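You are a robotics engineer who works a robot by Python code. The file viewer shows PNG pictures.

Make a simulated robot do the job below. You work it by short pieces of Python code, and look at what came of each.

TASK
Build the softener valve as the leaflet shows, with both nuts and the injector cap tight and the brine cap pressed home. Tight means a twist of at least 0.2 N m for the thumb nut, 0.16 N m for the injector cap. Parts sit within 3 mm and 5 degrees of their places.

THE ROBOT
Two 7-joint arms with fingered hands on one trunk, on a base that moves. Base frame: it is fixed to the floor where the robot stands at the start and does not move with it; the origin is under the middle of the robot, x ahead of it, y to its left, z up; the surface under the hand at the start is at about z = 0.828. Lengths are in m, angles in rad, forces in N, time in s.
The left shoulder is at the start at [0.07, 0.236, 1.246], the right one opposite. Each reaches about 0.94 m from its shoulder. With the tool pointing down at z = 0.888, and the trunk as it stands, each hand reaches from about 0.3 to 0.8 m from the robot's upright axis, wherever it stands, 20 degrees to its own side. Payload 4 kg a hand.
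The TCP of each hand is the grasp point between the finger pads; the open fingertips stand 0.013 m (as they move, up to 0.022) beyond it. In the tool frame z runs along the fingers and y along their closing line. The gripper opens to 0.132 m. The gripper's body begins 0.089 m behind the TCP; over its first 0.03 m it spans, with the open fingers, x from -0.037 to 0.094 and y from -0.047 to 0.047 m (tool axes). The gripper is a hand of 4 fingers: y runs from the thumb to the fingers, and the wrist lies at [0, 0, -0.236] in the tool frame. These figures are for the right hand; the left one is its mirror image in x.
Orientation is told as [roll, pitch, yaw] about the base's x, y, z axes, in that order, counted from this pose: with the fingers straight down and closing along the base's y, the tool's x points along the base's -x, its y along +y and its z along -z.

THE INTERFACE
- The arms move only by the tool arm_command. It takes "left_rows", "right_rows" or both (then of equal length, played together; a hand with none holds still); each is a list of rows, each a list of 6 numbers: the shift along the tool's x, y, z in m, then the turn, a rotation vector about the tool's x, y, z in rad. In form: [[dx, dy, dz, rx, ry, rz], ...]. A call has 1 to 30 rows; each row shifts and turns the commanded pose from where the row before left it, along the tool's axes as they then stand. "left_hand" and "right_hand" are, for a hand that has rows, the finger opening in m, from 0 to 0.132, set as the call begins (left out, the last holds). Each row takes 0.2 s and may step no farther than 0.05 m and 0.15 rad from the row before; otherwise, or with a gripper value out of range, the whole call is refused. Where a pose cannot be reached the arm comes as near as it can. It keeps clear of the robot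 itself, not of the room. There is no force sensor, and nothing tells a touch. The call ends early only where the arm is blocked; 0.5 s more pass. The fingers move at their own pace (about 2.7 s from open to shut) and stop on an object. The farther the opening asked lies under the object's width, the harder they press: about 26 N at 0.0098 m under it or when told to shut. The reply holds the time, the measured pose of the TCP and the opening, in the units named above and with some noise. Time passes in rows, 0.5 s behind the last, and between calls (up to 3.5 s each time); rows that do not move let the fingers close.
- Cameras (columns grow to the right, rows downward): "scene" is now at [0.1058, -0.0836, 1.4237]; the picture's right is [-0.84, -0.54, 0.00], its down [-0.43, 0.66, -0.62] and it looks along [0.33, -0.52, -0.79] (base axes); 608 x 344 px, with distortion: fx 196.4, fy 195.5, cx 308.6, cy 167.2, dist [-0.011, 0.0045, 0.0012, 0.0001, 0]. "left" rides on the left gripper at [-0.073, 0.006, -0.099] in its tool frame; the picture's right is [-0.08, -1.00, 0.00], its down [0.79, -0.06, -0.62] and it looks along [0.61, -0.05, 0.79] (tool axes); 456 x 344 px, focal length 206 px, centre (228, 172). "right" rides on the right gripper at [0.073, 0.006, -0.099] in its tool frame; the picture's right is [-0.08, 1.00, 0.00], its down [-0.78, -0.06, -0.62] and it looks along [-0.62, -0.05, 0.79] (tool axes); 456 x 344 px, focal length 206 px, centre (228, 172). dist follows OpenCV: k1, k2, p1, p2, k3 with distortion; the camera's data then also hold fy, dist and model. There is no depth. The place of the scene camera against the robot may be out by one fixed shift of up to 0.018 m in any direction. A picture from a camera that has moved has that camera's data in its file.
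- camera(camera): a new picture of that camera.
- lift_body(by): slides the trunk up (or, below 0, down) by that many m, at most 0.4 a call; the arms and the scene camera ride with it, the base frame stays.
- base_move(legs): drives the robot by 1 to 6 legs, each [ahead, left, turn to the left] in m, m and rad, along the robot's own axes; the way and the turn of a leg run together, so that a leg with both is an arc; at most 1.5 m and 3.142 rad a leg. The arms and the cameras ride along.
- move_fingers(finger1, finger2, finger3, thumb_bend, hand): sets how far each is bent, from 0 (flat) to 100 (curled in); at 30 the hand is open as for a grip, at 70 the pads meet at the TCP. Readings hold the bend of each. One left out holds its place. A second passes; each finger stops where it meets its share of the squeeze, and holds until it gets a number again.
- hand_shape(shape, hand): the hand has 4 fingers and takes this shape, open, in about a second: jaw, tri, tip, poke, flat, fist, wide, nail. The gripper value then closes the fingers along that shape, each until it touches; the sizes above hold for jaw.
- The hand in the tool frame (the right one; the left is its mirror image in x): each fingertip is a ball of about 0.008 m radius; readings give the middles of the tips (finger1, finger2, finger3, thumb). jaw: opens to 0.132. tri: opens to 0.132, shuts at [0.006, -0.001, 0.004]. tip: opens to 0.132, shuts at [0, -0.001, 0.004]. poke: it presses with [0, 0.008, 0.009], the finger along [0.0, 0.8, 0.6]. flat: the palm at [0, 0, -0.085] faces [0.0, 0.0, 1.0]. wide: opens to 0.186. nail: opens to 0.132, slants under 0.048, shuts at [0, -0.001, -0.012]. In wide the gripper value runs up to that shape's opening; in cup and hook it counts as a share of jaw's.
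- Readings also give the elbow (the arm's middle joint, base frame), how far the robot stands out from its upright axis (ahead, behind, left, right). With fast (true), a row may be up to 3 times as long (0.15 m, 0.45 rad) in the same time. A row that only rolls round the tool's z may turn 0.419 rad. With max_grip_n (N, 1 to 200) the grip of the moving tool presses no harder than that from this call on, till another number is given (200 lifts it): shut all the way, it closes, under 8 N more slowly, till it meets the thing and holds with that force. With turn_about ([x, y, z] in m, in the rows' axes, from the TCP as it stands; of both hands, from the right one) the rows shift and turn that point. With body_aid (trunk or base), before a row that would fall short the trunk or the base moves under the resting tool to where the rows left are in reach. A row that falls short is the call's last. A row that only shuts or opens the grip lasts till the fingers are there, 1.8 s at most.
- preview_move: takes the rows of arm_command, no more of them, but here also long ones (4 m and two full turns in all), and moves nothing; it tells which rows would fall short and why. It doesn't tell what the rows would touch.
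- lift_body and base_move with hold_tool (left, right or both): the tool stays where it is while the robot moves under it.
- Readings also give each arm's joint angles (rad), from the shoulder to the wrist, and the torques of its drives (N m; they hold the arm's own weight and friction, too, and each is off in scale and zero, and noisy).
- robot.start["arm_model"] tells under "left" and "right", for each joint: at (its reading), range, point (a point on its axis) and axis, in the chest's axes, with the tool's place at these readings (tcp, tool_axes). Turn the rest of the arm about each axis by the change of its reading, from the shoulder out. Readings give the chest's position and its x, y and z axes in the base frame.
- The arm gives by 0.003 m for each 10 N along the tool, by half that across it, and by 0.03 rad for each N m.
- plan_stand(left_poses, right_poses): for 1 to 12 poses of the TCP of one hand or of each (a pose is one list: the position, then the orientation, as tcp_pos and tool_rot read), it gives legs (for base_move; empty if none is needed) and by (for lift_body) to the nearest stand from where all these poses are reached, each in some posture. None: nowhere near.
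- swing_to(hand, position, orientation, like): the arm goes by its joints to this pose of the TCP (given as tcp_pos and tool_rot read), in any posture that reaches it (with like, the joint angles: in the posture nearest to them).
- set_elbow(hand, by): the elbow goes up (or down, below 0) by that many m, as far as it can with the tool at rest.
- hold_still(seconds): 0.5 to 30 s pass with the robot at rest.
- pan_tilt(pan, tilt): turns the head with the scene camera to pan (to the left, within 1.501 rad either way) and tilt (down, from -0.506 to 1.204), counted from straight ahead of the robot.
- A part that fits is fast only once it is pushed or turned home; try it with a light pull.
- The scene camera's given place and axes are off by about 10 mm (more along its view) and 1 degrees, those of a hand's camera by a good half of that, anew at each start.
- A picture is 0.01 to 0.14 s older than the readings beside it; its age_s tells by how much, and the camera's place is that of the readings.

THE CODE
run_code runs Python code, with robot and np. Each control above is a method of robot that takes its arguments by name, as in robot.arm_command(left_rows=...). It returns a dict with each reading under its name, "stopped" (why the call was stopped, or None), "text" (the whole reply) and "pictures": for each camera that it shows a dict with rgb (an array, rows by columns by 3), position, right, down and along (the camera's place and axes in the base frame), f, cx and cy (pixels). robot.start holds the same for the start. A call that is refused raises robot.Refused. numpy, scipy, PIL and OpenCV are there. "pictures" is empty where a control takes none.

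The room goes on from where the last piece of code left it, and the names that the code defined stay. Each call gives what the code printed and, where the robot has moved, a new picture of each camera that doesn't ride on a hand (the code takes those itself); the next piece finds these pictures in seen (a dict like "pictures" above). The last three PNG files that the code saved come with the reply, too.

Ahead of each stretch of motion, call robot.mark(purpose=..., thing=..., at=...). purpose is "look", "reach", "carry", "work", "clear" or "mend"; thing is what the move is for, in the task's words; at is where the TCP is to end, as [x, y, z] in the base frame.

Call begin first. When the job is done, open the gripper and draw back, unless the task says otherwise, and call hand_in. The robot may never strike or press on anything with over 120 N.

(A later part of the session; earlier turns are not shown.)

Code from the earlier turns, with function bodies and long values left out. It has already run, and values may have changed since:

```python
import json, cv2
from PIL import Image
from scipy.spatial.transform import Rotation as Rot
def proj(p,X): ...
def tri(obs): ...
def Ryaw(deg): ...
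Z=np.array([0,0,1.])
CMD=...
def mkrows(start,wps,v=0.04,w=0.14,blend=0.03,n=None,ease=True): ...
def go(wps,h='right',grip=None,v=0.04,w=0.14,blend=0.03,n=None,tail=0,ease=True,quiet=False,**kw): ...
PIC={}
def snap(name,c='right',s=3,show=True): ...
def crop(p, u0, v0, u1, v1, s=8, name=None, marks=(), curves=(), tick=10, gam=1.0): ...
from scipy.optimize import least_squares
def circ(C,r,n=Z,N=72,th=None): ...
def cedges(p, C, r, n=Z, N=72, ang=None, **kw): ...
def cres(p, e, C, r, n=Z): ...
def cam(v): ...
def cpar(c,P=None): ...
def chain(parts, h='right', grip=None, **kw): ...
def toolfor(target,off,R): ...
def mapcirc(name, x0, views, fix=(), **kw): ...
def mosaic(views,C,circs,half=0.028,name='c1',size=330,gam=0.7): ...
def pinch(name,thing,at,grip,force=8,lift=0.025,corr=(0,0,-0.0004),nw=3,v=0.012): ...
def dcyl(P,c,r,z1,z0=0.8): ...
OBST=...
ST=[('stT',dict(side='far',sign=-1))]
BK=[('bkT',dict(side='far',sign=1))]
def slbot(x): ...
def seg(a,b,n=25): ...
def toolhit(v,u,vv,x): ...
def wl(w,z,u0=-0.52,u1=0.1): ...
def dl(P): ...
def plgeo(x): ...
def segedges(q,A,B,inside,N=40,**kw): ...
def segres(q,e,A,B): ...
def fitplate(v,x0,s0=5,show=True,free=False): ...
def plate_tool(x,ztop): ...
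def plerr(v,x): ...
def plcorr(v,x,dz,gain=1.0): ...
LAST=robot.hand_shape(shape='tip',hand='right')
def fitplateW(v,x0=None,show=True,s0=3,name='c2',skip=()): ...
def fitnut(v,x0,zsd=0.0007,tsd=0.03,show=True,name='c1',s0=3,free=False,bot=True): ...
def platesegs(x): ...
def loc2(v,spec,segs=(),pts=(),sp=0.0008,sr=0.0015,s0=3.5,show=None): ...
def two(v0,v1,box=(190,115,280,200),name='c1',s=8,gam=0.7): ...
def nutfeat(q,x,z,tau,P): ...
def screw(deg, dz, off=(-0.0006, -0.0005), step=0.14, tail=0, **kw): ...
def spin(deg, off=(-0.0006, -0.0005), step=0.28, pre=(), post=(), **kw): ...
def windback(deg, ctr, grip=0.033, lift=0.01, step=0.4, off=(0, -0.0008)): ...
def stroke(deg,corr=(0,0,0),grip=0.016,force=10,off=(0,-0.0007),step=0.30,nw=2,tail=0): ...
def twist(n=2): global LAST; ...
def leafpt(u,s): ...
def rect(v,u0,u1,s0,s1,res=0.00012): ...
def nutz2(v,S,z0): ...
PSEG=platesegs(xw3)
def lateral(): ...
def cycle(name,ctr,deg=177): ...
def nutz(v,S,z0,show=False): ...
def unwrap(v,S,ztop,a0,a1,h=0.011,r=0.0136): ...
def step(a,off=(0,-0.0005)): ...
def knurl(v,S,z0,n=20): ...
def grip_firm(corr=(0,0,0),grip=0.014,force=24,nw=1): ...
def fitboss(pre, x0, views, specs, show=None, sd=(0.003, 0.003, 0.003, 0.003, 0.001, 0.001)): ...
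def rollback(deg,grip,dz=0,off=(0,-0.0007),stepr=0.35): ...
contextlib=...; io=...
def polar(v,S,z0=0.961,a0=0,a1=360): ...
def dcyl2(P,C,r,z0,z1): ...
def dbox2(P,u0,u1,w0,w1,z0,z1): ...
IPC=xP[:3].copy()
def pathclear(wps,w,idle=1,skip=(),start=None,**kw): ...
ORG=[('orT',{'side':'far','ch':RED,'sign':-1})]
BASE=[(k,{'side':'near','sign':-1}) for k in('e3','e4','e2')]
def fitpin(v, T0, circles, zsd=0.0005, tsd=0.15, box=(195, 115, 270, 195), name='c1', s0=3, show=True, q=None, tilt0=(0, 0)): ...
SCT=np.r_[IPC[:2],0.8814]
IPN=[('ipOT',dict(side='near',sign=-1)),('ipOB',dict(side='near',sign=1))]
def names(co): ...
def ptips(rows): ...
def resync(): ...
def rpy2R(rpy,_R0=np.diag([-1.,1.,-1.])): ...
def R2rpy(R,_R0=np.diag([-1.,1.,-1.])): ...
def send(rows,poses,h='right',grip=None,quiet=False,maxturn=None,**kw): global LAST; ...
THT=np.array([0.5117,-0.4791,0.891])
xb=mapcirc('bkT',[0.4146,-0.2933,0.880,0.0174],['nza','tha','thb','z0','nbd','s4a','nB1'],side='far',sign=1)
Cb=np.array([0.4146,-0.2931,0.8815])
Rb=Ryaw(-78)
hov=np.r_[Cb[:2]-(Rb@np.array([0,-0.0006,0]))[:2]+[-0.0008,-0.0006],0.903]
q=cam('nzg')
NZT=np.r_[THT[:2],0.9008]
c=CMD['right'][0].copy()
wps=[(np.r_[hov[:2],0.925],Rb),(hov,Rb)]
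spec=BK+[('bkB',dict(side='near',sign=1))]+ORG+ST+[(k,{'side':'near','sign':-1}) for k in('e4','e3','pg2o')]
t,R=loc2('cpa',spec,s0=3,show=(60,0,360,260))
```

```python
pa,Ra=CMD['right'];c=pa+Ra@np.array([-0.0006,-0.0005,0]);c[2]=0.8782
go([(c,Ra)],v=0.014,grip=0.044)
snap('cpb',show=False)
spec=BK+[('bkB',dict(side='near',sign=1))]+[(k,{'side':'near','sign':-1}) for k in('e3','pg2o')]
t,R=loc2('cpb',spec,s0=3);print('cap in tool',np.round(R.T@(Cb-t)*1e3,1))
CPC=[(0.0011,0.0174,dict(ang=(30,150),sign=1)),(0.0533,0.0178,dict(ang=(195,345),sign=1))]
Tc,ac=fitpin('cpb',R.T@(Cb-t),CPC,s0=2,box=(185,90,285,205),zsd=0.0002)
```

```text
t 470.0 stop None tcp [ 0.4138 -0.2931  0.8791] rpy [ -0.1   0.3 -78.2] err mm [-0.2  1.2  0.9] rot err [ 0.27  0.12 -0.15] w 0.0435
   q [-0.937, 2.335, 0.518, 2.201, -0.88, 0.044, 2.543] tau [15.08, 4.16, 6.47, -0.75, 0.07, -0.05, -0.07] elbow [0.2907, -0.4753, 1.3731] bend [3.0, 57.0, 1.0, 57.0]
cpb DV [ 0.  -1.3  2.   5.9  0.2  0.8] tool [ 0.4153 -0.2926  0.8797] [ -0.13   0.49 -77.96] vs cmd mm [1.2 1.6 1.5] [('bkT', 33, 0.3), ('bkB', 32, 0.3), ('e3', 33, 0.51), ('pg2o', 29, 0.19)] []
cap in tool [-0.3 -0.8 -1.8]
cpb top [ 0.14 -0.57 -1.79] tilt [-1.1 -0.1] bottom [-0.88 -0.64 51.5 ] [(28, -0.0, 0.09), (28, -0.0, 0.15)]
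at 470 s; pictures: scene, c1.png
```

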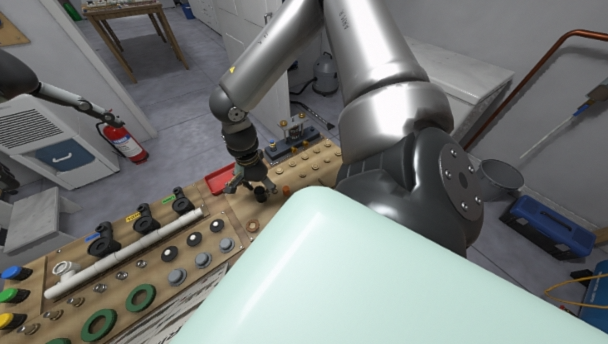

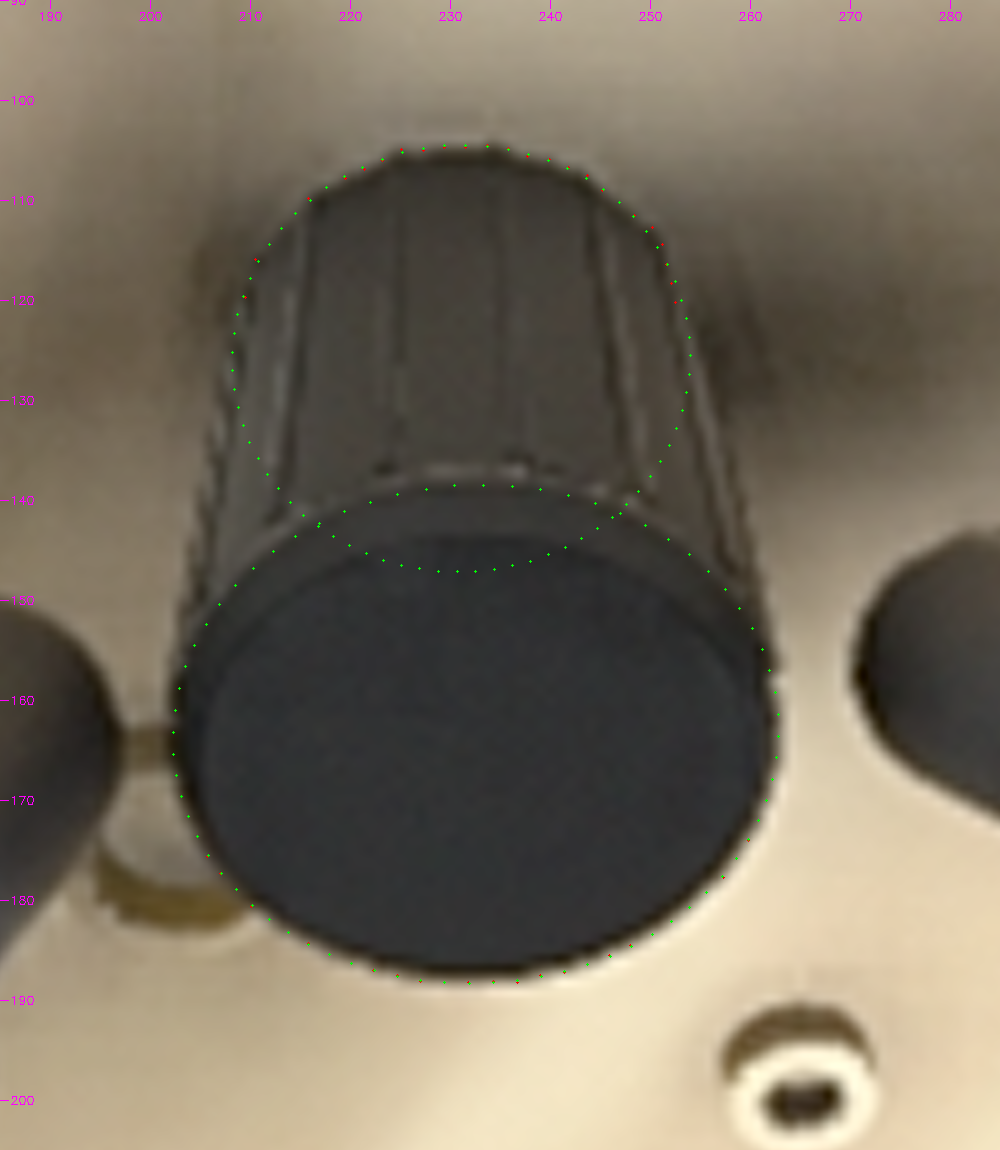

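```python
Ra=CMD['right'][1]
pinch('cp','injector cap',[0.512,-0.479,0.91],0.024,force=10,lift=0.03,corr=Ra@np.array([-0.0001,0.0,0.0010]),nw=3,v=0.014)
Tc2,ac2=fitpin('cpc',Tc+[0,0,-0.001],CPC,s0=3,box=(185,90,285,205),zsd=0.0003)
```

```text
t 472.1 stop None tcp [ 0.4156 -0.294   0.9075] rpy [  0.1   0.4 -78.2] err mm [1.6 0.4 0.3] rot err [ 0.4   0.03 -0.15] w 0.031
   q [-0.853, 2.321, 0.525, 2.225, -0.922, 0.106, 2.552] tau [14.56, 4.4, 6.35, -1.56, -0.17, -0.02, -0.13] elbow [0.2726, -0.4796, 1.3932] bend [20.0, 62.0, 22.0, 60.0]
[[0.0233, 0.0846, 0.0012], [0.0003, 0.0218, 0.0049], [-0.0228, 0.0833, 0.0018], [0.0005, -0.0262, 0.0035]]
cpc top [-1.82 -1.06 -2.79] tilt [0.8 0.5] bottom [-1.12 -0.58 50.5 ] [(28, 0.0, 0.09), (29, -0.0, 0.19)]
at 472 s; pictures: scene, c1.png
```

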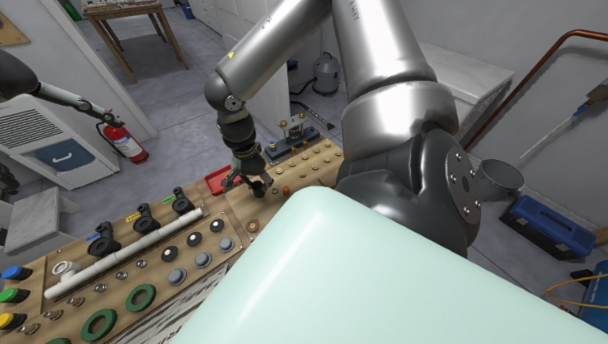

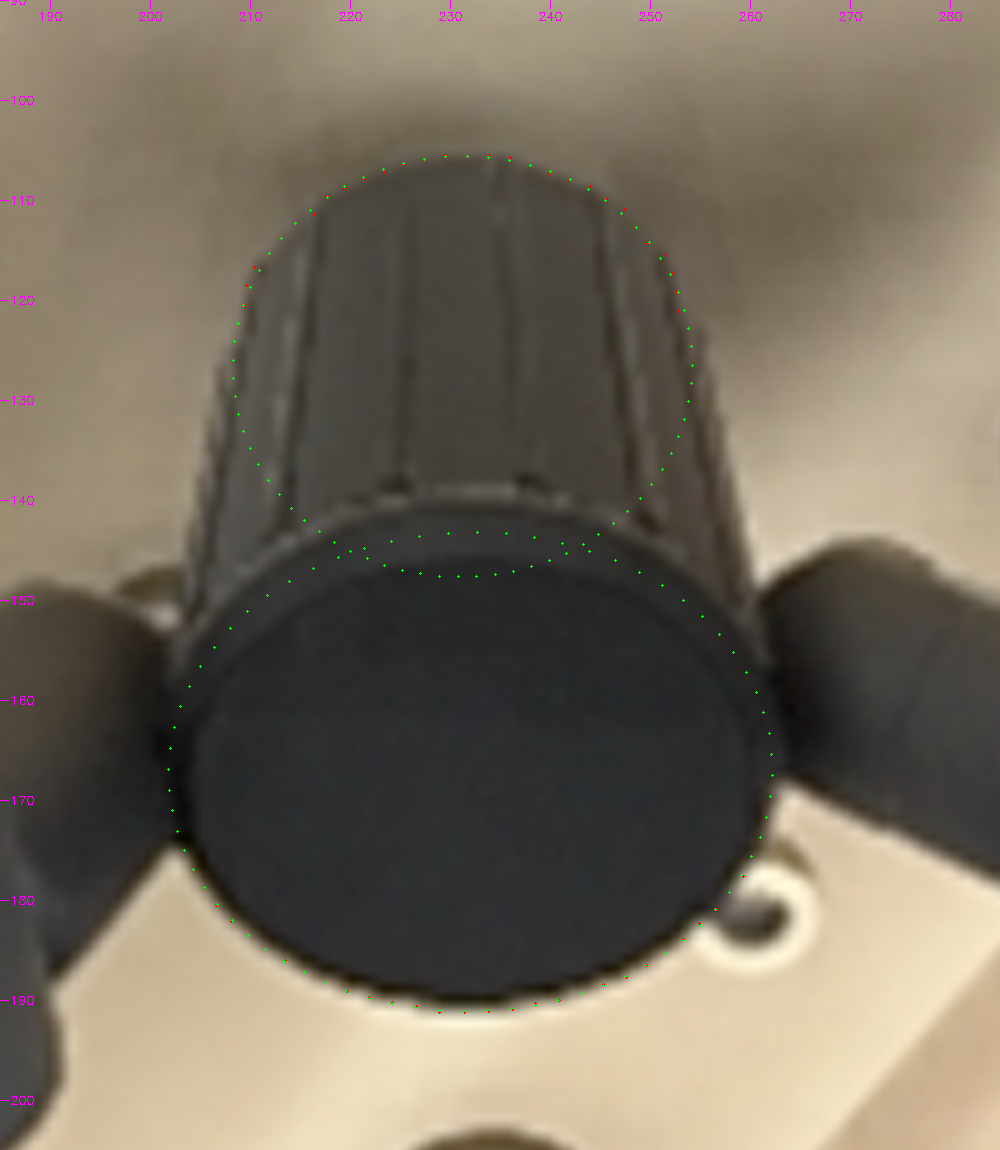

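```python
del OBST['black']
Bc=np.array([-0.0005,-0.0006,0.0499]);Rp=Ryaw(-77)
tgt=toolfor(np.r_[IPC[:2],0.888],Bc,Rp)-np.array([0.0006,0.0004,-0.0015])
c=CMD['right'][0].copy();R=CMD['right'][1]
wps=[(np.r_[c[:2]*0.75+tgt[:2]*0.25,0.962],Rp),(np.r_[tgt[:2],0.975],Rp),(tgt,Rp)]
print(tgt,pathclear(wps,0.031,25,blend=0.014))
rows,poses=mkrows(CMD['right'],wps,v=0.005,blend=0.014)
for p_,R_ in poses:
    b=p_+R_@Bc;d=np.hypot(*(b[:2]-IPC[:2]))
    if d<0.04: print(np.round([d*1e3,(b[2]-0.9008)*1e3],1),end=' ')
```

```text
[ 0.5119 -0.4788  0.9394] [('plate', (14.7, 'th', [0.512, -0.479, 0.939])), ('nutB', (23.0, 'th', [0.512, -0.479, 0.943])), ('inj', (28.9, 'f2', [0.512, -0.479, 0.939])), ('stud2', (32.9, 'th', [0.512, -0.479, 0.95]))]
[36.  21.3] [31.1 21.7] [26.1 22.1] [21.2 22.5] [16.3 22.9] [11.4 23.3] [ 6.6 22.5] [ 2.6 19.7] [ 0.8 15.3] [ 0.7 10.4] [0.7 5.5] [0.7 0.5] [ 0.7 -4.4] [ 0.7 -9.3] [  0.7 -11.3]
at 472 s; pictures: none, as the robot has not moved
```

```python
wps1=[wps[0],wps[1],(np.r_[tgt[:2],0.958],Rp)]
go(wps1,v=0.028,blend=0.014)
snap('cpd',show=True)
t,R=loc2('cpd',IPN+BASE+[('e5',{'side':'near','sign':-1})],PSEG[2:3],s0=3)
print('port in tool',np.round(R.T@(IPC-t)*1e3,1),'nozzle top',np.round(R.T@(NZT-t)*1e3,1))
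Tc3,ac3=fitpin('cpd',[-0.0003,-0.0009,-0.0041],CPC,s0=2,box=(185,75,285,205),zsd=0.0001)
q=cam('cpd');crop(PIC['cpd'],195,70,270,130,12,'c2',gam=0.7,curves=[proj(q,circ(*cpar('ipOT'),N=36)),proj(q,circ(SCT,0.011,N=36)),proj(q,circ(THT-Z*0.0007,0.0092,N=36))]);
```

```text
t 474.6 stop None tcp [ 0.5118 -0.4796  0.9571] rpy [  0.    0.  -77.1] err mm [-0.1 -0.8 -0.9] rot err [ 0.    0.   -0.06] w 0.0311
   q [-0.738, 2.231, 0.34, 1.663, -1.014, 0.419, 1.915] tau [15.81, 9.02, 7.53, -4.05, -0.03, -0.07, -0.08] elbow [0.2392, -0.5029, 1.389] bend [27.0, 62.0, 24.0, 60.0]
cpd DV [-0.1 -0.8 -2.4  2.6 -0.9  0.6] tool [ 0.5125 -0.4791  0.9563] [  0.14   0.11 -76.92] vs cmd mm [ 0.7 -0.3 -1.7] [('ipOT', 27, 0.17), ('ipOB', 33, 0.48), ('e3', 33, 0.14), ('e4', 21, 0.67), ('e2', 34, 0.28), ('e5', 23, 0.72)] [(28, 0.2)]
port in tool [ 0.1 -0.7 94.1] nozzle top [ 0.1 -0.9 55.5]
cpd top [-0.26 -1.04 -4.1 ] tilt [-0.6  0.8] bottom [-0.8  -0.33 49.19] [(28, 0.0, 0.1), (25, -0.09, 0.21)]
at 475 s; pictures: scene, cpd.png, c1.png, c2.png
```

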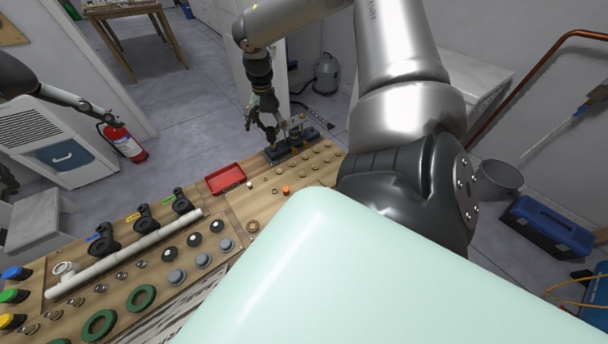

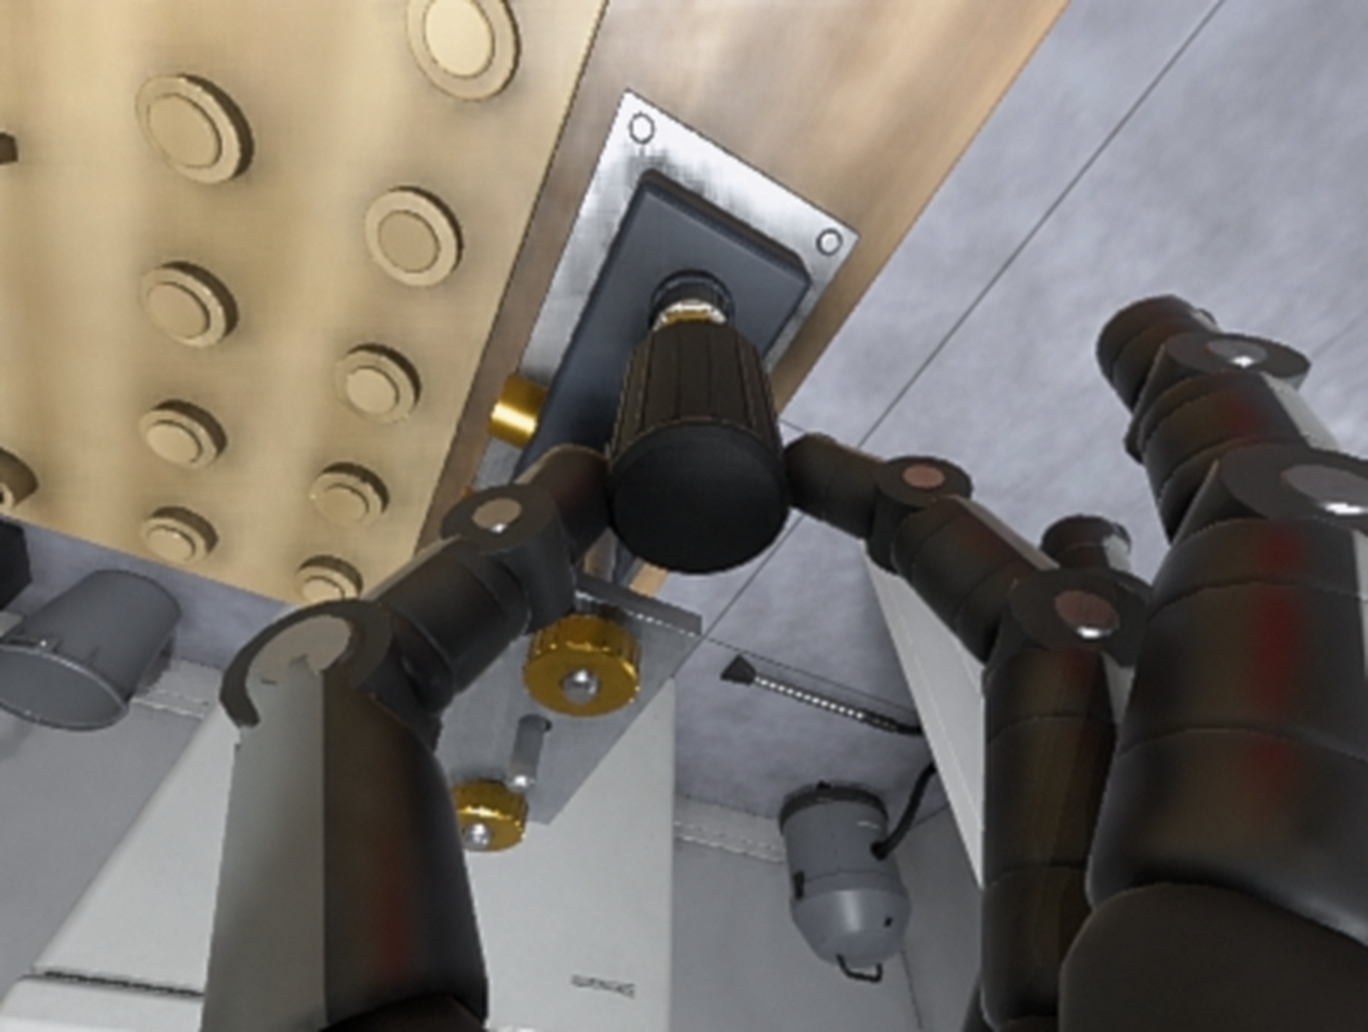

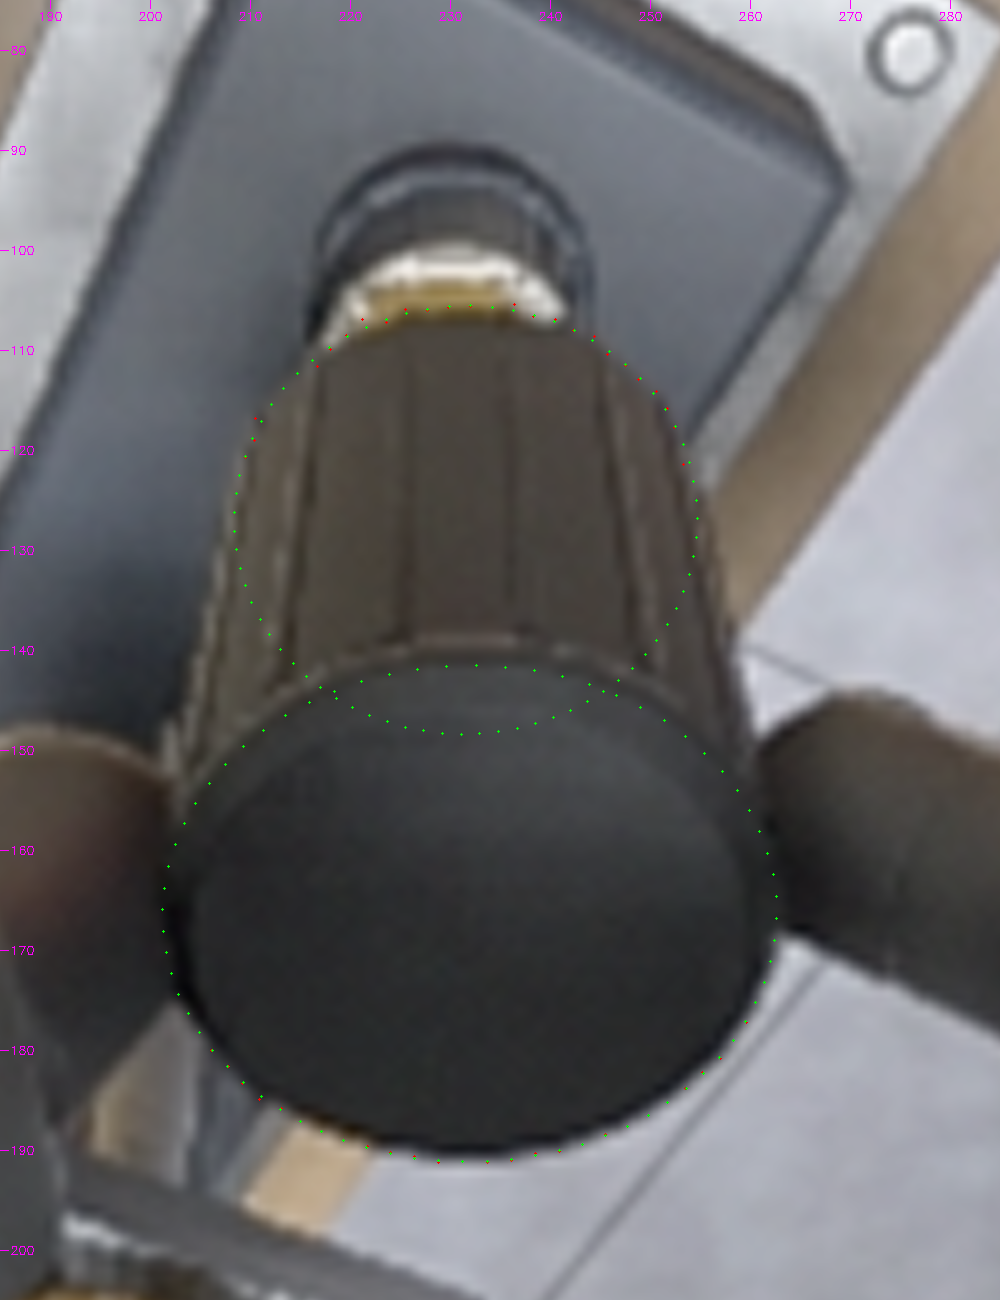

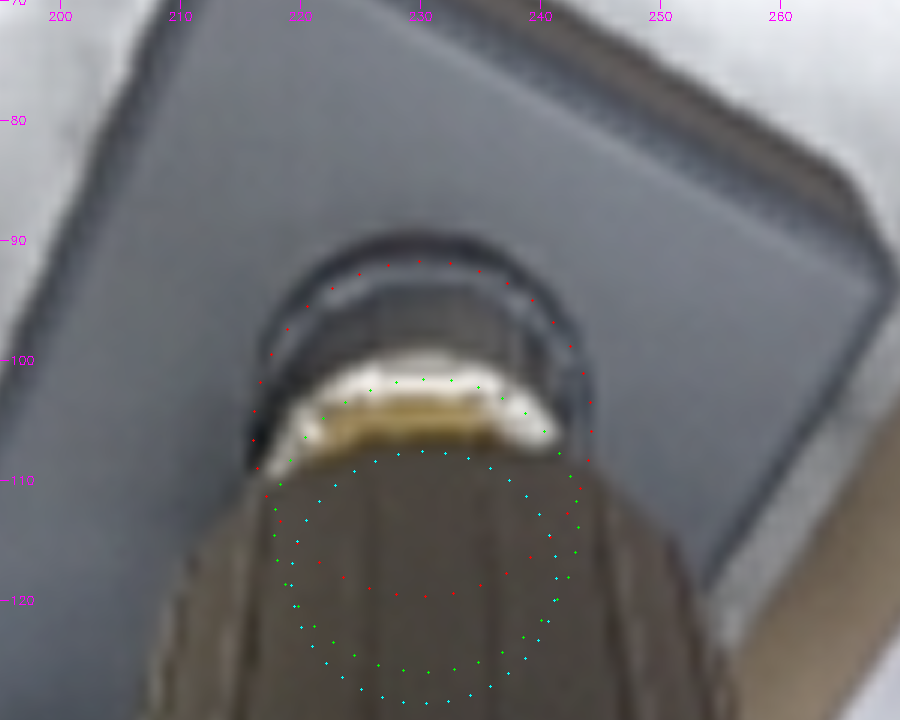

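```python
pa,Ra=CMD['right'];c=pa+Ra@np.array([0.0007,-0.0004,0]);c[2]=0.9170
go([(np.r_[c[:2],0.95],Ra),(c,Ra)],v=0.009,blend=0.004)
snap('cpe',show=True)
# map the two flange screws as landmarks
def blob(v,X,rp=6):
    q=cam(v);return proj(q,np.asarray(X))
obsL=[(cam('cpd'),641/3-0.33,128/3-0.33),(cam('scd'),545/3-0.33,226/3-0.33),(cam('thf'),460/3-0.33,302/3-0.33),(cam('nB2'),436/3-0.33,85/3-0.33)]
obsR=[(cam('cpd'),829/3-0.33,241/3-0.33),(cam('scd'),844/3-0.33,227/3-0.33),(cam('thf'),575/3-0.33,90/3-0.33),(cam('nB5'),963/3-0.33,211/3-0.33)]
XL,eL=tri(obsL);XR,eR=tri(obsR);print(XL,eL,XR,eR)
vs=['cpd','scd','sce','thd','thg','nzd','nzg','thf','nzf']
mapcirc('fsL',np.r_[XL,0.0032],vs,sign=-1);mapcirc('fsR',np.r_[XR,0.0032],vs,sign=-1)
FS=[('fsL',dict(sign=-1)),('fsR',dict(sign=-1))]
t,R=loc2('cpe',FS+[(k,{'side':'near','sign':-1}) for k in('e3','e2')],PSEG[2:3],s0=3,show=(60,0,360,260))
print('port in tool',np.round(R.T@(IPC-t)*1e3,1))
Tc3,ac3=fitpin('cpe',[-0.0003,-0.0009,-0.0041],CPC,s0=2,box=(185,75,285,205),zsd=0.0001,name='c2')
```

```text
t 476.2 stop None tcp [ 0.5114 -0.4777  0.9169] rpy [  0.1  -0.1 -77.1] err mm [ 0.1  0.5 -0.1] rot err [-0.09 -0.14 -0.06] w 0.0311
   q [-0.84, 2.224, 0.353, 1.653, -0.939, 0.363, 1.937] tau [15.27, 9.56, 6.75, -3.61, 0.1, 0.13, -0.09] elbow [0.2545, -0.5016, 1.3701] bend [27.0, 62.0, 24.0, 60.0]
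[ 0.4898 -0.4341  0.8262] [array([0.4, 0. ]), array([ 0. , -0.9]), array([0.5, 0.8]), array([-0.,  0.])] [ 0.5574 -0.4578  0.8262] [array([0.1, 0.3]), array([-0. , -0.8]), array([-0.2,  0.3]), array([-0.2,  0.3])]
fsL [ 0.4897 -0.4344  0.8273  0.003 ] [('cpd', 72, 0.4), ('scd', 72, 0.2), ('sce', 72, 0.3), ('thd', 72, 0.2), ('thg', 72, 0.2), ('nzd', 72, 0.2), ('nzg', 72, 0.1), ('thf', 72, 0.4), ('nzf', 72, 0.1)]
fsR [ 0.5572 -0.4581  0.8275  0.003 ] [('cpd', 72, 0.4), ('scd', 72, 0.1), ('sce', 72, 0.1), ('thd', 72, 0.2), ('thg', 72, 0.1), ('nzd', 72, 0.3), ('nzg', 72, 0.1), ('thf', 72, 0.41), ('nzf', 72, 0.1)]
cpe DV [-1.  -0.9 -1.   1.1 -2.3 -1.7] tool [ 0.5118 -0.4776  0.9146] [  0.31  -0.01 -77.08] vs cmd mm [ 0.5  0.6 -2.4] [('fsL', 72, 0.1), ('fsR', 72, 0.1), ('e3', 34, 0.1), ('e2', 34, 0.2)] [(39, 0.31)]
port in tool [-1.4 -0.4 52.4]
cpe top [-0.26 -0.98 -4.1 ] tilt [-0.6  0.6] bottom [-0.8  -0.46 49.19] [(28, 0.01, 0.11), (27, 0.01, 0.12)]
at 476 s; pictures: scene, cpe.png, c1.png, c2.png
```

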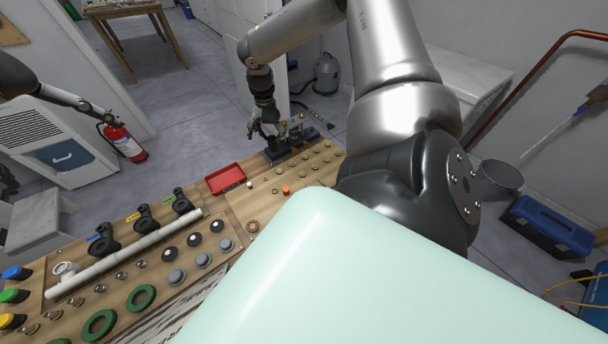

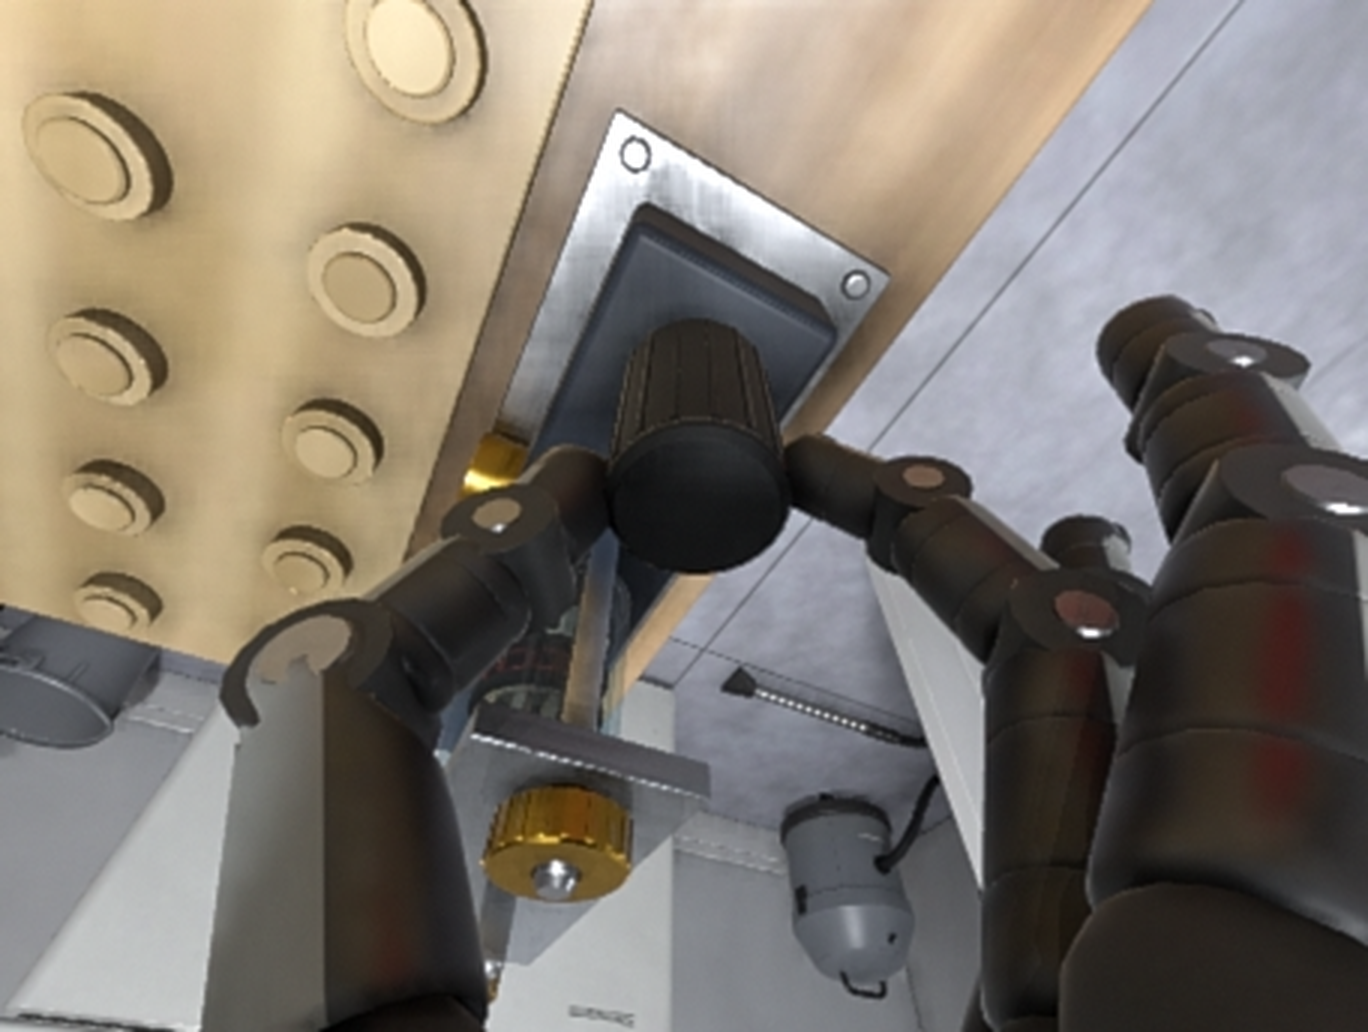

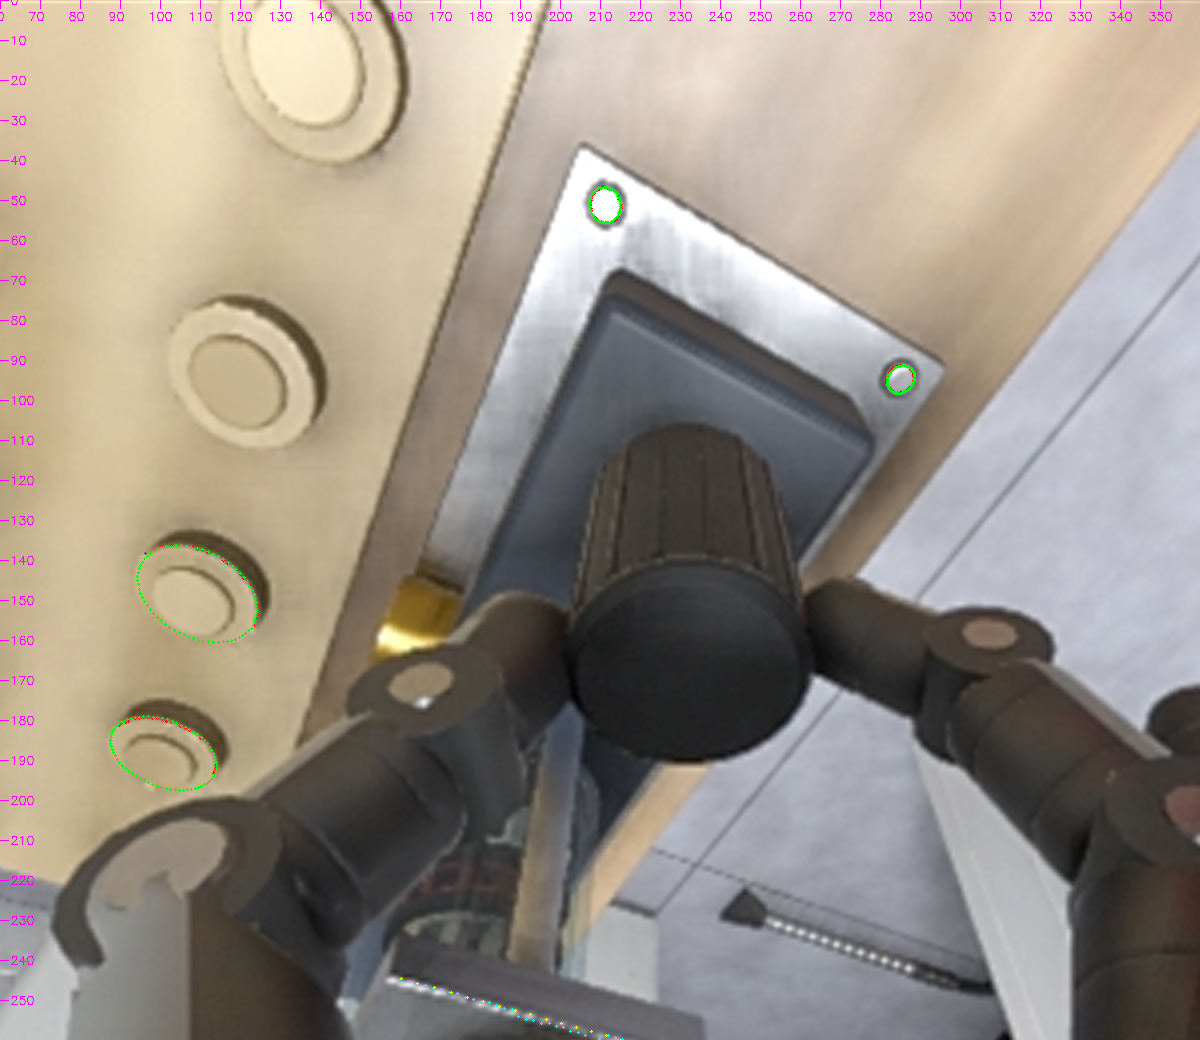

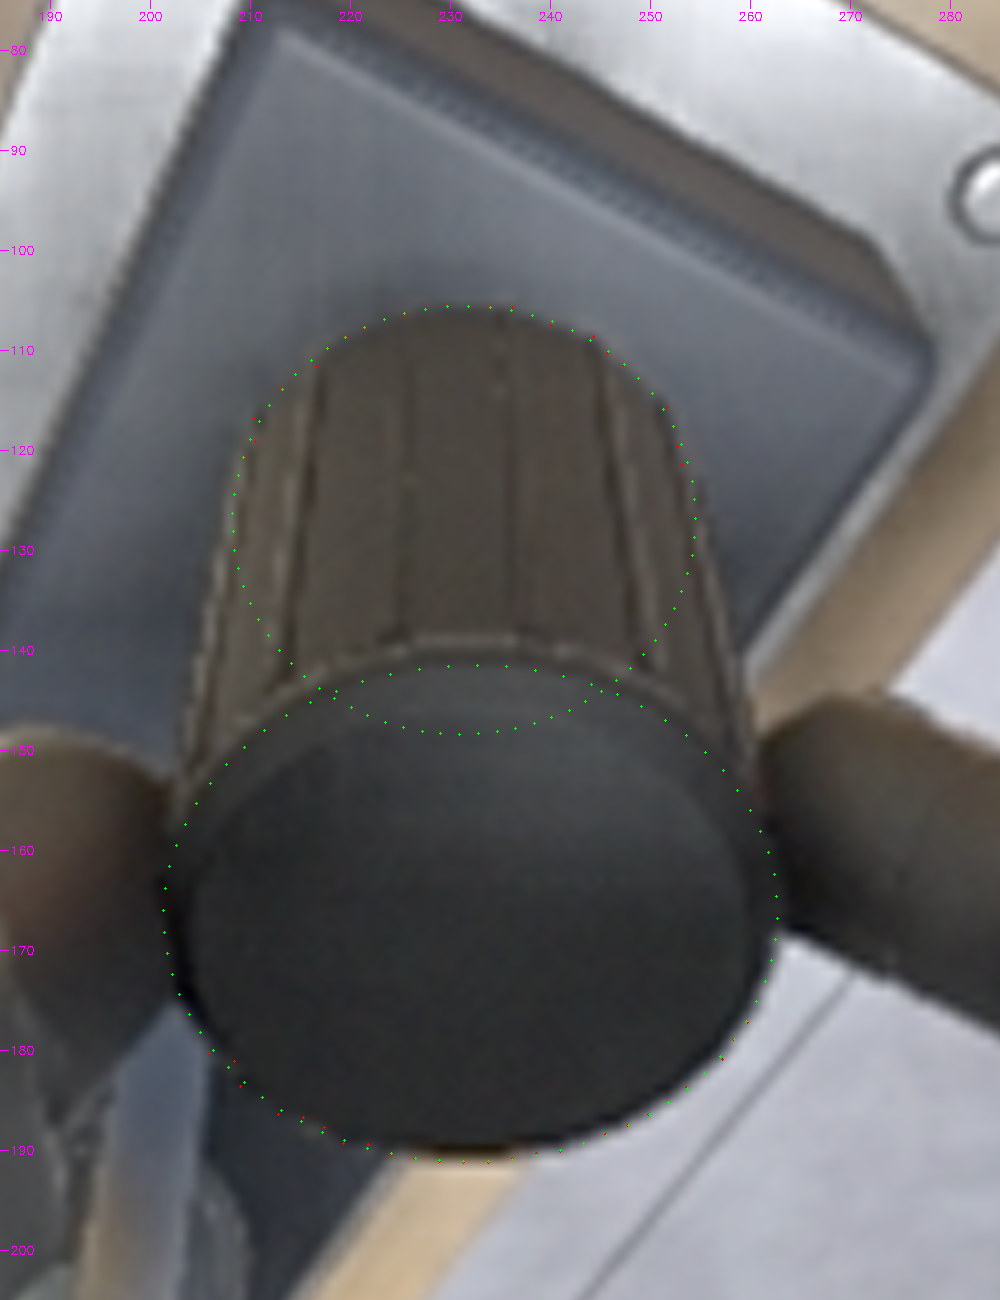

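```python
CSP=FS+[(k,{'side':'near','sign':-1}) for k in('e3','e2')]
def capstate(v,show=False,z0=None):
    snap(v,show=False)
    with contextlib.redirect_stdout(io.StringIO()):
        t,R=loc2(v,CSP,PSEG[2:3],s0=3)
        # the cap as a world cylinder: top far edge and bottom near edge
        q=cam(v);x=np.r_[IPC[:2],(z0 or t[2]+0.004),0,0];xi=x.copy()
        for it in range(3):
            a=np.array([x[3],x[4],-1.]);a/=np.linalg.norm(a);s=[3,1.8,1.3][it]
            E=[cedges(q,x[:3]+a*h,r,a,search=s,**kw) for h,r,kw in CPC]
            def f(y):
                a=np.array([y[3],y[4],-1.]);a/=np.linalg.norm(a);b=y[:3]+a*0.054
                return np.concatenate([cres(q,e,y[:3]+a*h,r,a) for e,(h,r,kw) in zip(E,CPC) if len(e)]+[(b[:2]-IPC[:2])/0.0005,y[3:]/0.01])
            x=least_squares(f,x,loss='soft_l1',f_scale=0.3,x_scale=0.001).x
    a=np.array([x[3],x[4],-1.]);a/=np.linalg.norm(a);b=x[:3]+a*0.054
    print(v,'tcp',np.round(t,4),'vs cmd',np.round((t-CMD['right'][0])*1e3,1),'| cap rim above body mm',round((b[2]-0.8557)*1e3,1),'off',np.round((b[:2]-IPC[:2])*1e3,1),'tilt',np.round(np.degrees(x[3:]),1),'| top in tool',np.round(R.T@(x[:3]-t)*1e3,1),[len(e) for e in E])
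    if show: crop(PIC[v],185,85,285,205,8,'c1',gam=0.6,curves=[np.concatenate(E),np.concatenate([proj(q,circ(x[:3]+a*h,r,a)) for h,r,kw in CPC])])
    return t,R,x
pa,Ra=CMD['right'];c=pa+Ra@np.array([-0.0006,0,0])
go([(c-Z*0.0005,Ra),(c-Z*0.006,Ra)],v=0.002,blend=0)
t,R,x=capstate('cpf',True)
Tc3,ac3=fitpin('cpf',[-0.0003,-0.0009,-0.0041],CPC,s0=2,zsd=0.0001,show=False)
```

```text
t 477.4 stop None tcp [ 0.5123 -0.4797  0.9121] rpy [  0.1  -0.1 -77. ] err mm [ 0.9 -0.9  1.1] rot err [-0.09 -0.14 -0.01] w 0.0314
   q [-0.852, 2.222, 0.353, 1.649, -0.929, 0.358, 1.936] tau [13.53, 8.41, 6.74, -2.85, -0.13, 0.45, -0.1] elbow [0.2554, -0.5048, 1.3688] bend [27.0, 61.0, 24.0, 60.0]
cpf tcp [ 0.5121 -0.4787  0.9098] vs cmd [ 0.6  0.1 -1.2] | cap rim above body mm 4.2 off [-0.  -0.5] tilt [ 0.1 -0. ] | top in tool [-0.7 -0.4 -4.2] [27, 28]
cpf top [-0.71 -0.42 -4.1 ] tilt [-0.1 -0.2] bottom [-0.79 -0.63 49.2 ] [(27, 0.01, 0.1), (29, 0.01, 0.19)]
at 477 s; pictures: scene, c1.png
```

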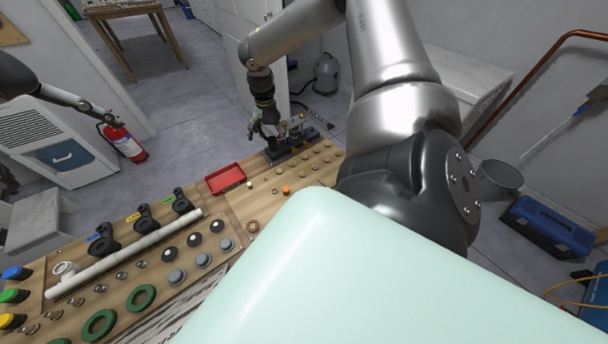

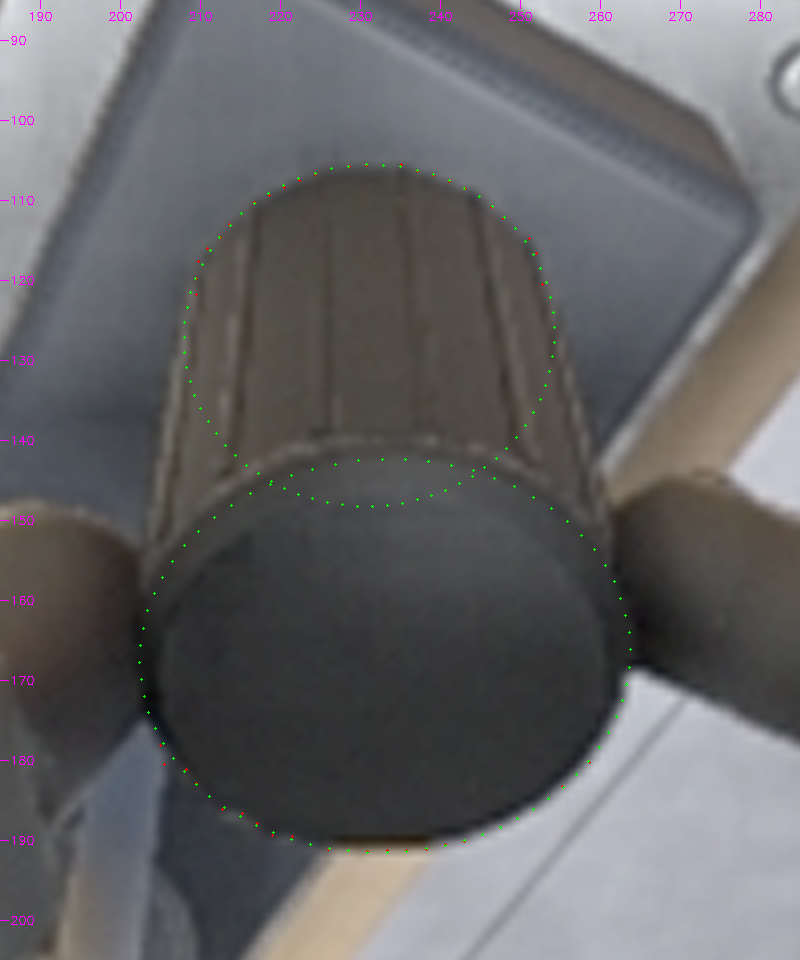

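```python
robot.mark(purpose='work',thing='injector cap',at=[0.512,-0.479,0.907])
def turn(deg,dz=0.0,off=(-0.0005,-0.0006),stepr=0.25,pre=0,corr=(0,0,0),**kw):
    # clockwise from above about the vertical through the tool point off; optional shift and waits first
    p,R=CMD['right'];o=np.array([off[0],off[1],0]);p=p+np.array(corr);A=p+R@o
    rows=[];poses=[]
    if pre: rows=[[float(v) for v in R.T@np.array(corr)]+[0.,0.,0.]]+[[0.]*6]*(pre-1);poses=[(p,R)]*pre
    n=max(1,int(np.ceil(abs(np.radians(deg))/stepr)));wt=np.ones(n+1);wt[0]=0.5;wt[-1]=0.5;wt*=np.radians(deg)/wt.sum()
    for a,b in zip(wt,np.cumsum(wt)):
        Ri=R@Rot.from_rotvec([0,0,b]).as_matrix();f=b/np.radians(deg);d=dz*a/np.radians(deg)
        poses.append((A-Ri@o-Z*dz*f,Ri));rows.append([0.,0.,float(d),0.,0.,float(a)])
    return send(rows,poses,turn_about=[float(v) for v in o],maxturn=abs(deg)+1,**kw)
print(robot.preview_move(right_rows=[[0,0,0,0,0,float(np.radians(60))]])['text'])
turn(60,dz=0.0004,stepr=0.14)
t,R,x=capstate('cpg',True);print('twist',LAST['right_joint torques'][6]+0.1)
```

```text
every row is in reach
right fingertips at the last pose, as now bent (base frame): [[0.582, -0.52, 0.907], [0.527, -0.495, 0.905], [0.549, -0.553, 0.907], [0.494, -0.46, 0.907]]
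t 479.5 stop None tcp [ 0.5117 -0.4806  0.911 ] rpy [   0.1    0.2 -137.1] err mm [-0.  -1.1  0.4] rot err [ 0.03 -0.2  -0.05] w 0.0301
   q [-0.932, 2.145, 0.524, 1.621, -1.063, 0.3, 2.916] tau [13.84, 8.23, 7.71, -2.2, 0.4, 0.46, -0.11] elbow [0.2487, -0.5201, 1.3456] bend [27.0, 61.0, 24.0, 60.0]
cpg tcp [ 0.5124 -0.4792  0.9087] vs cmd [ 0.6  0.3 -1.9] | cap rim above body mm 3.3 off [-0.5 -0.4] tilt [ 0.  -0.1] | top in tool [-0.7 -0.6 -4.4] [27, 29]
twist -0.009999999999999995
at 480 s; pictures: scene, c1.png
```

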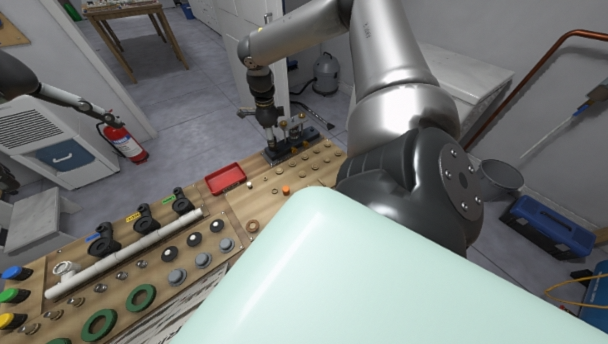

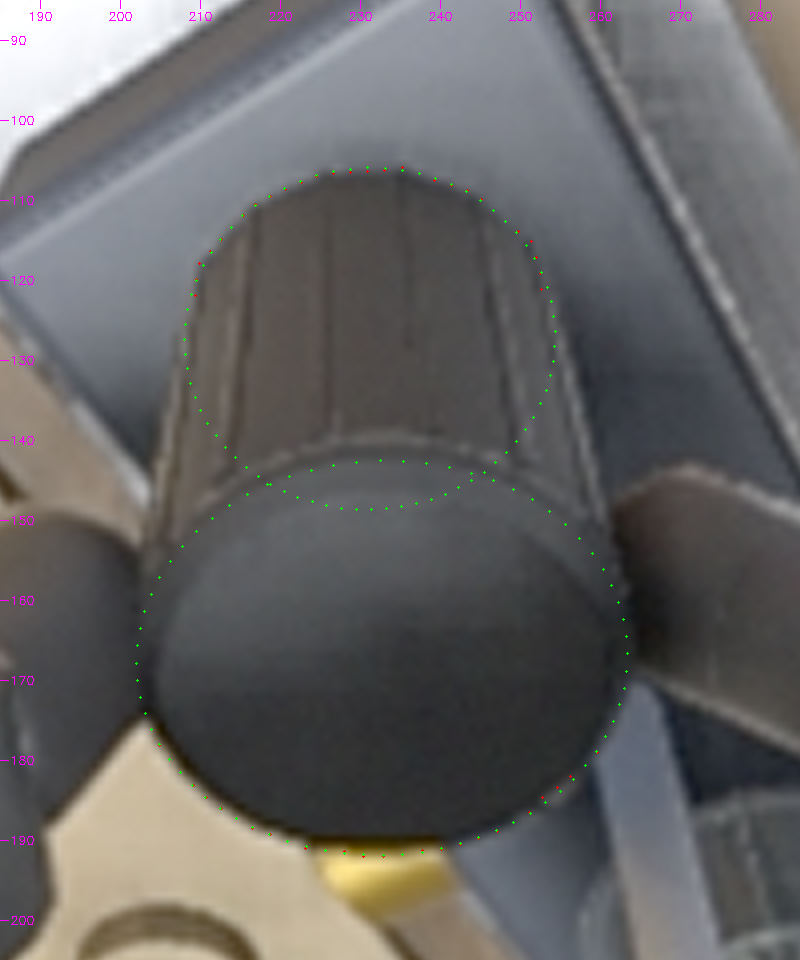

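```python
def rollback(deg,grip,dz=0,off=(-0.0005,-0.0006),stepr=0.33,quiet=True):
    p,R=CMD['right'];o=np.array([off[0],off[1],0]);A=p+R@o+Z*dz
    n=max(1,int(np.ceil(np.radians(deg)/stepr)));wt=np.ones(n+1);wt[0]=0.5;wt[-1]=0.5;wt*=np.radians(deg)/wt.sum()
    rows=[[0.,0.,-float(dz),0.,0.,0.]];poses=[(A-R@o,R)]
    for a,b in zip(wt,np.cumsum(wt)):
        Ri=R@Rot.from_rotvec([0,0,-b]).as_matrix();poses.append((A-Ri@o,Ri));rows.append([0.,0.,0.,0.,0.,float(-a)])
    return send(rows,poses,grip=grip,turn_about=[float(v) for v in o],maxturn=deg+1,quiet=quiet)
def ribs(v,x):
    q=cam(v);th=np.radians(np.arange(0,360,0.5));d=q['position']-x[:3];a0=np.arctan2(d[1],d[0])
    th=a0+np.radians(np.arange(-50,50,0.5));zs=np.linspace(0.012,0.045,16)
    P=x[:3]+np.stack([np.tile(0.0178*np.cos(th),(16,1)),np.tile(0.0178*np.sin(th),(16,1)),-np.tile(zs[:,None],(1,len(th)))],-1)
    uv=proj(q,P.reshape(-1,3)).reshape(16,len(th),2).astype(np.float32);g=cv2.remap(PIC[v]['rgb'].astype(np.float32).mean(2),uv[...,0],uv[...,1],cv2.INTER_CUBIC).mean(0)
    g=g-cv2.GaussianBlur(g[None],(0,0),10)[0];z=(-g*np.exp(1j*16*th)).mean()
    return round(float(np.degrees(np.angle(z))/16%22.5),1),round(float(abs(z)),2)
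def yaw(): return np.degrees(R2rpy(CMD['right'][1])[2])
print(ribs('cpg',x))
NC=0
def capcycle(deg=63,grip=0.027,force=12,dz=0.0003,end=-137):
    global NC
    NC+=1
    rollback(end+deg-yaw(),0.042)
    t,R,x=capstate('cq%da'%NC);top=R.T@(x[:3]-t);print('   ribs',ribs('cq%da'%NC,x),'tau',LAST['right_joint torques'])
    corr=R@np.array([np.clip(top[0]+0.0003,-0.001,0.001)*0.7,np.clip(top[1]+0.0007,-0.001,0.001)*0.7,0]);corr[2]=0
    turn(deg,dz=dz,pre=2,corr=corr,grip=grip,max_grip_n=force,quiet=True,stepr=0.24)
    t,R,x=capstate('cq%db'%NC);tau=LAST['right_joint torques'];print('   ribs',ribs('cq%db'%NC,x),'t',LAST['t'],'twist %.2f'%(tau[6]+0.1),'side %.2f'%np.hypot(tau[4],tau[5]),'w',LAST['right_grip_width'],'q7',LAST['right_joint angles'][6],'tau',tau)
    return tau[6]+0.1,np.hypot(tau[4],tau[5]),x
for i in range(2):
    tw,side,x=capcycle()
    if tw>0.12 or side>1.8: break
```

```text
(6.6, 0.41)
cq1a tcp [ 0.5124 -0.4776  0.9076] vs cmd [ 1.   1.2 -3. ] | cap rim above body mm 3.8 off [ 0.  -0.8] tilt [-0.2 -0.1] | top in tool [-2.  -0.8 -5.8] [28, 26]
   ribs (6.6, 0.65) tau [16.3, 7.98, 7.24, -3.1, -0.11, 0.01, -0.09]
cq1b tcp [ 0.5122 -0.4788  0.9069] vs cmd [ 0.3  1.4 -3.4] | cap rim above body mm 3.2 off [-0.7 -0.3] tilt [ 0.  -0.1] | top in tool [-0.9 -0.4 -6. ] [28, 28]
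   ribs (9.8, 0.47) t 485.4 twist 0.02 side 0.28 w 0.0316 q7 2.915 tau [16.49, 7.81, 8.02, -2.78, -0.21, 0.19, -0.08]
cq2a tcp [ 0.5113 -0.4781  0.9082] vs cmd [-0.2  1.4 -2.1] | cap rim above body mm 3.5 off [ 0.1 -0.6] tilt [ 0.  -0.1] | top in tool [-1.6  0.3 -5. ] [28, 27]
   ribs (12.2, 0.63) tau [15.22, 8.89, 7.31, -4.13, 0.01, 0.14, -0.05]
cq2b tcp [ 0.512  -0.4796  0.9089] vs cmd [-0.7  1.  -1.1] | cap rim above body mm 4.7 off [-1.5 -1.2] tilt [-0.  -0.1] | top in tool [-1.4 -0.7 -5.4] [28, 27]
   ribs (15.4, 0.66) t 490.4 twist 0.00 side 0.54 w 0.0323 q7 2.911 tau [15.0, 7.69, 7.56, -3.98, -0.33, -0.43, -0.1]
at 490 s; pictures: scene
```

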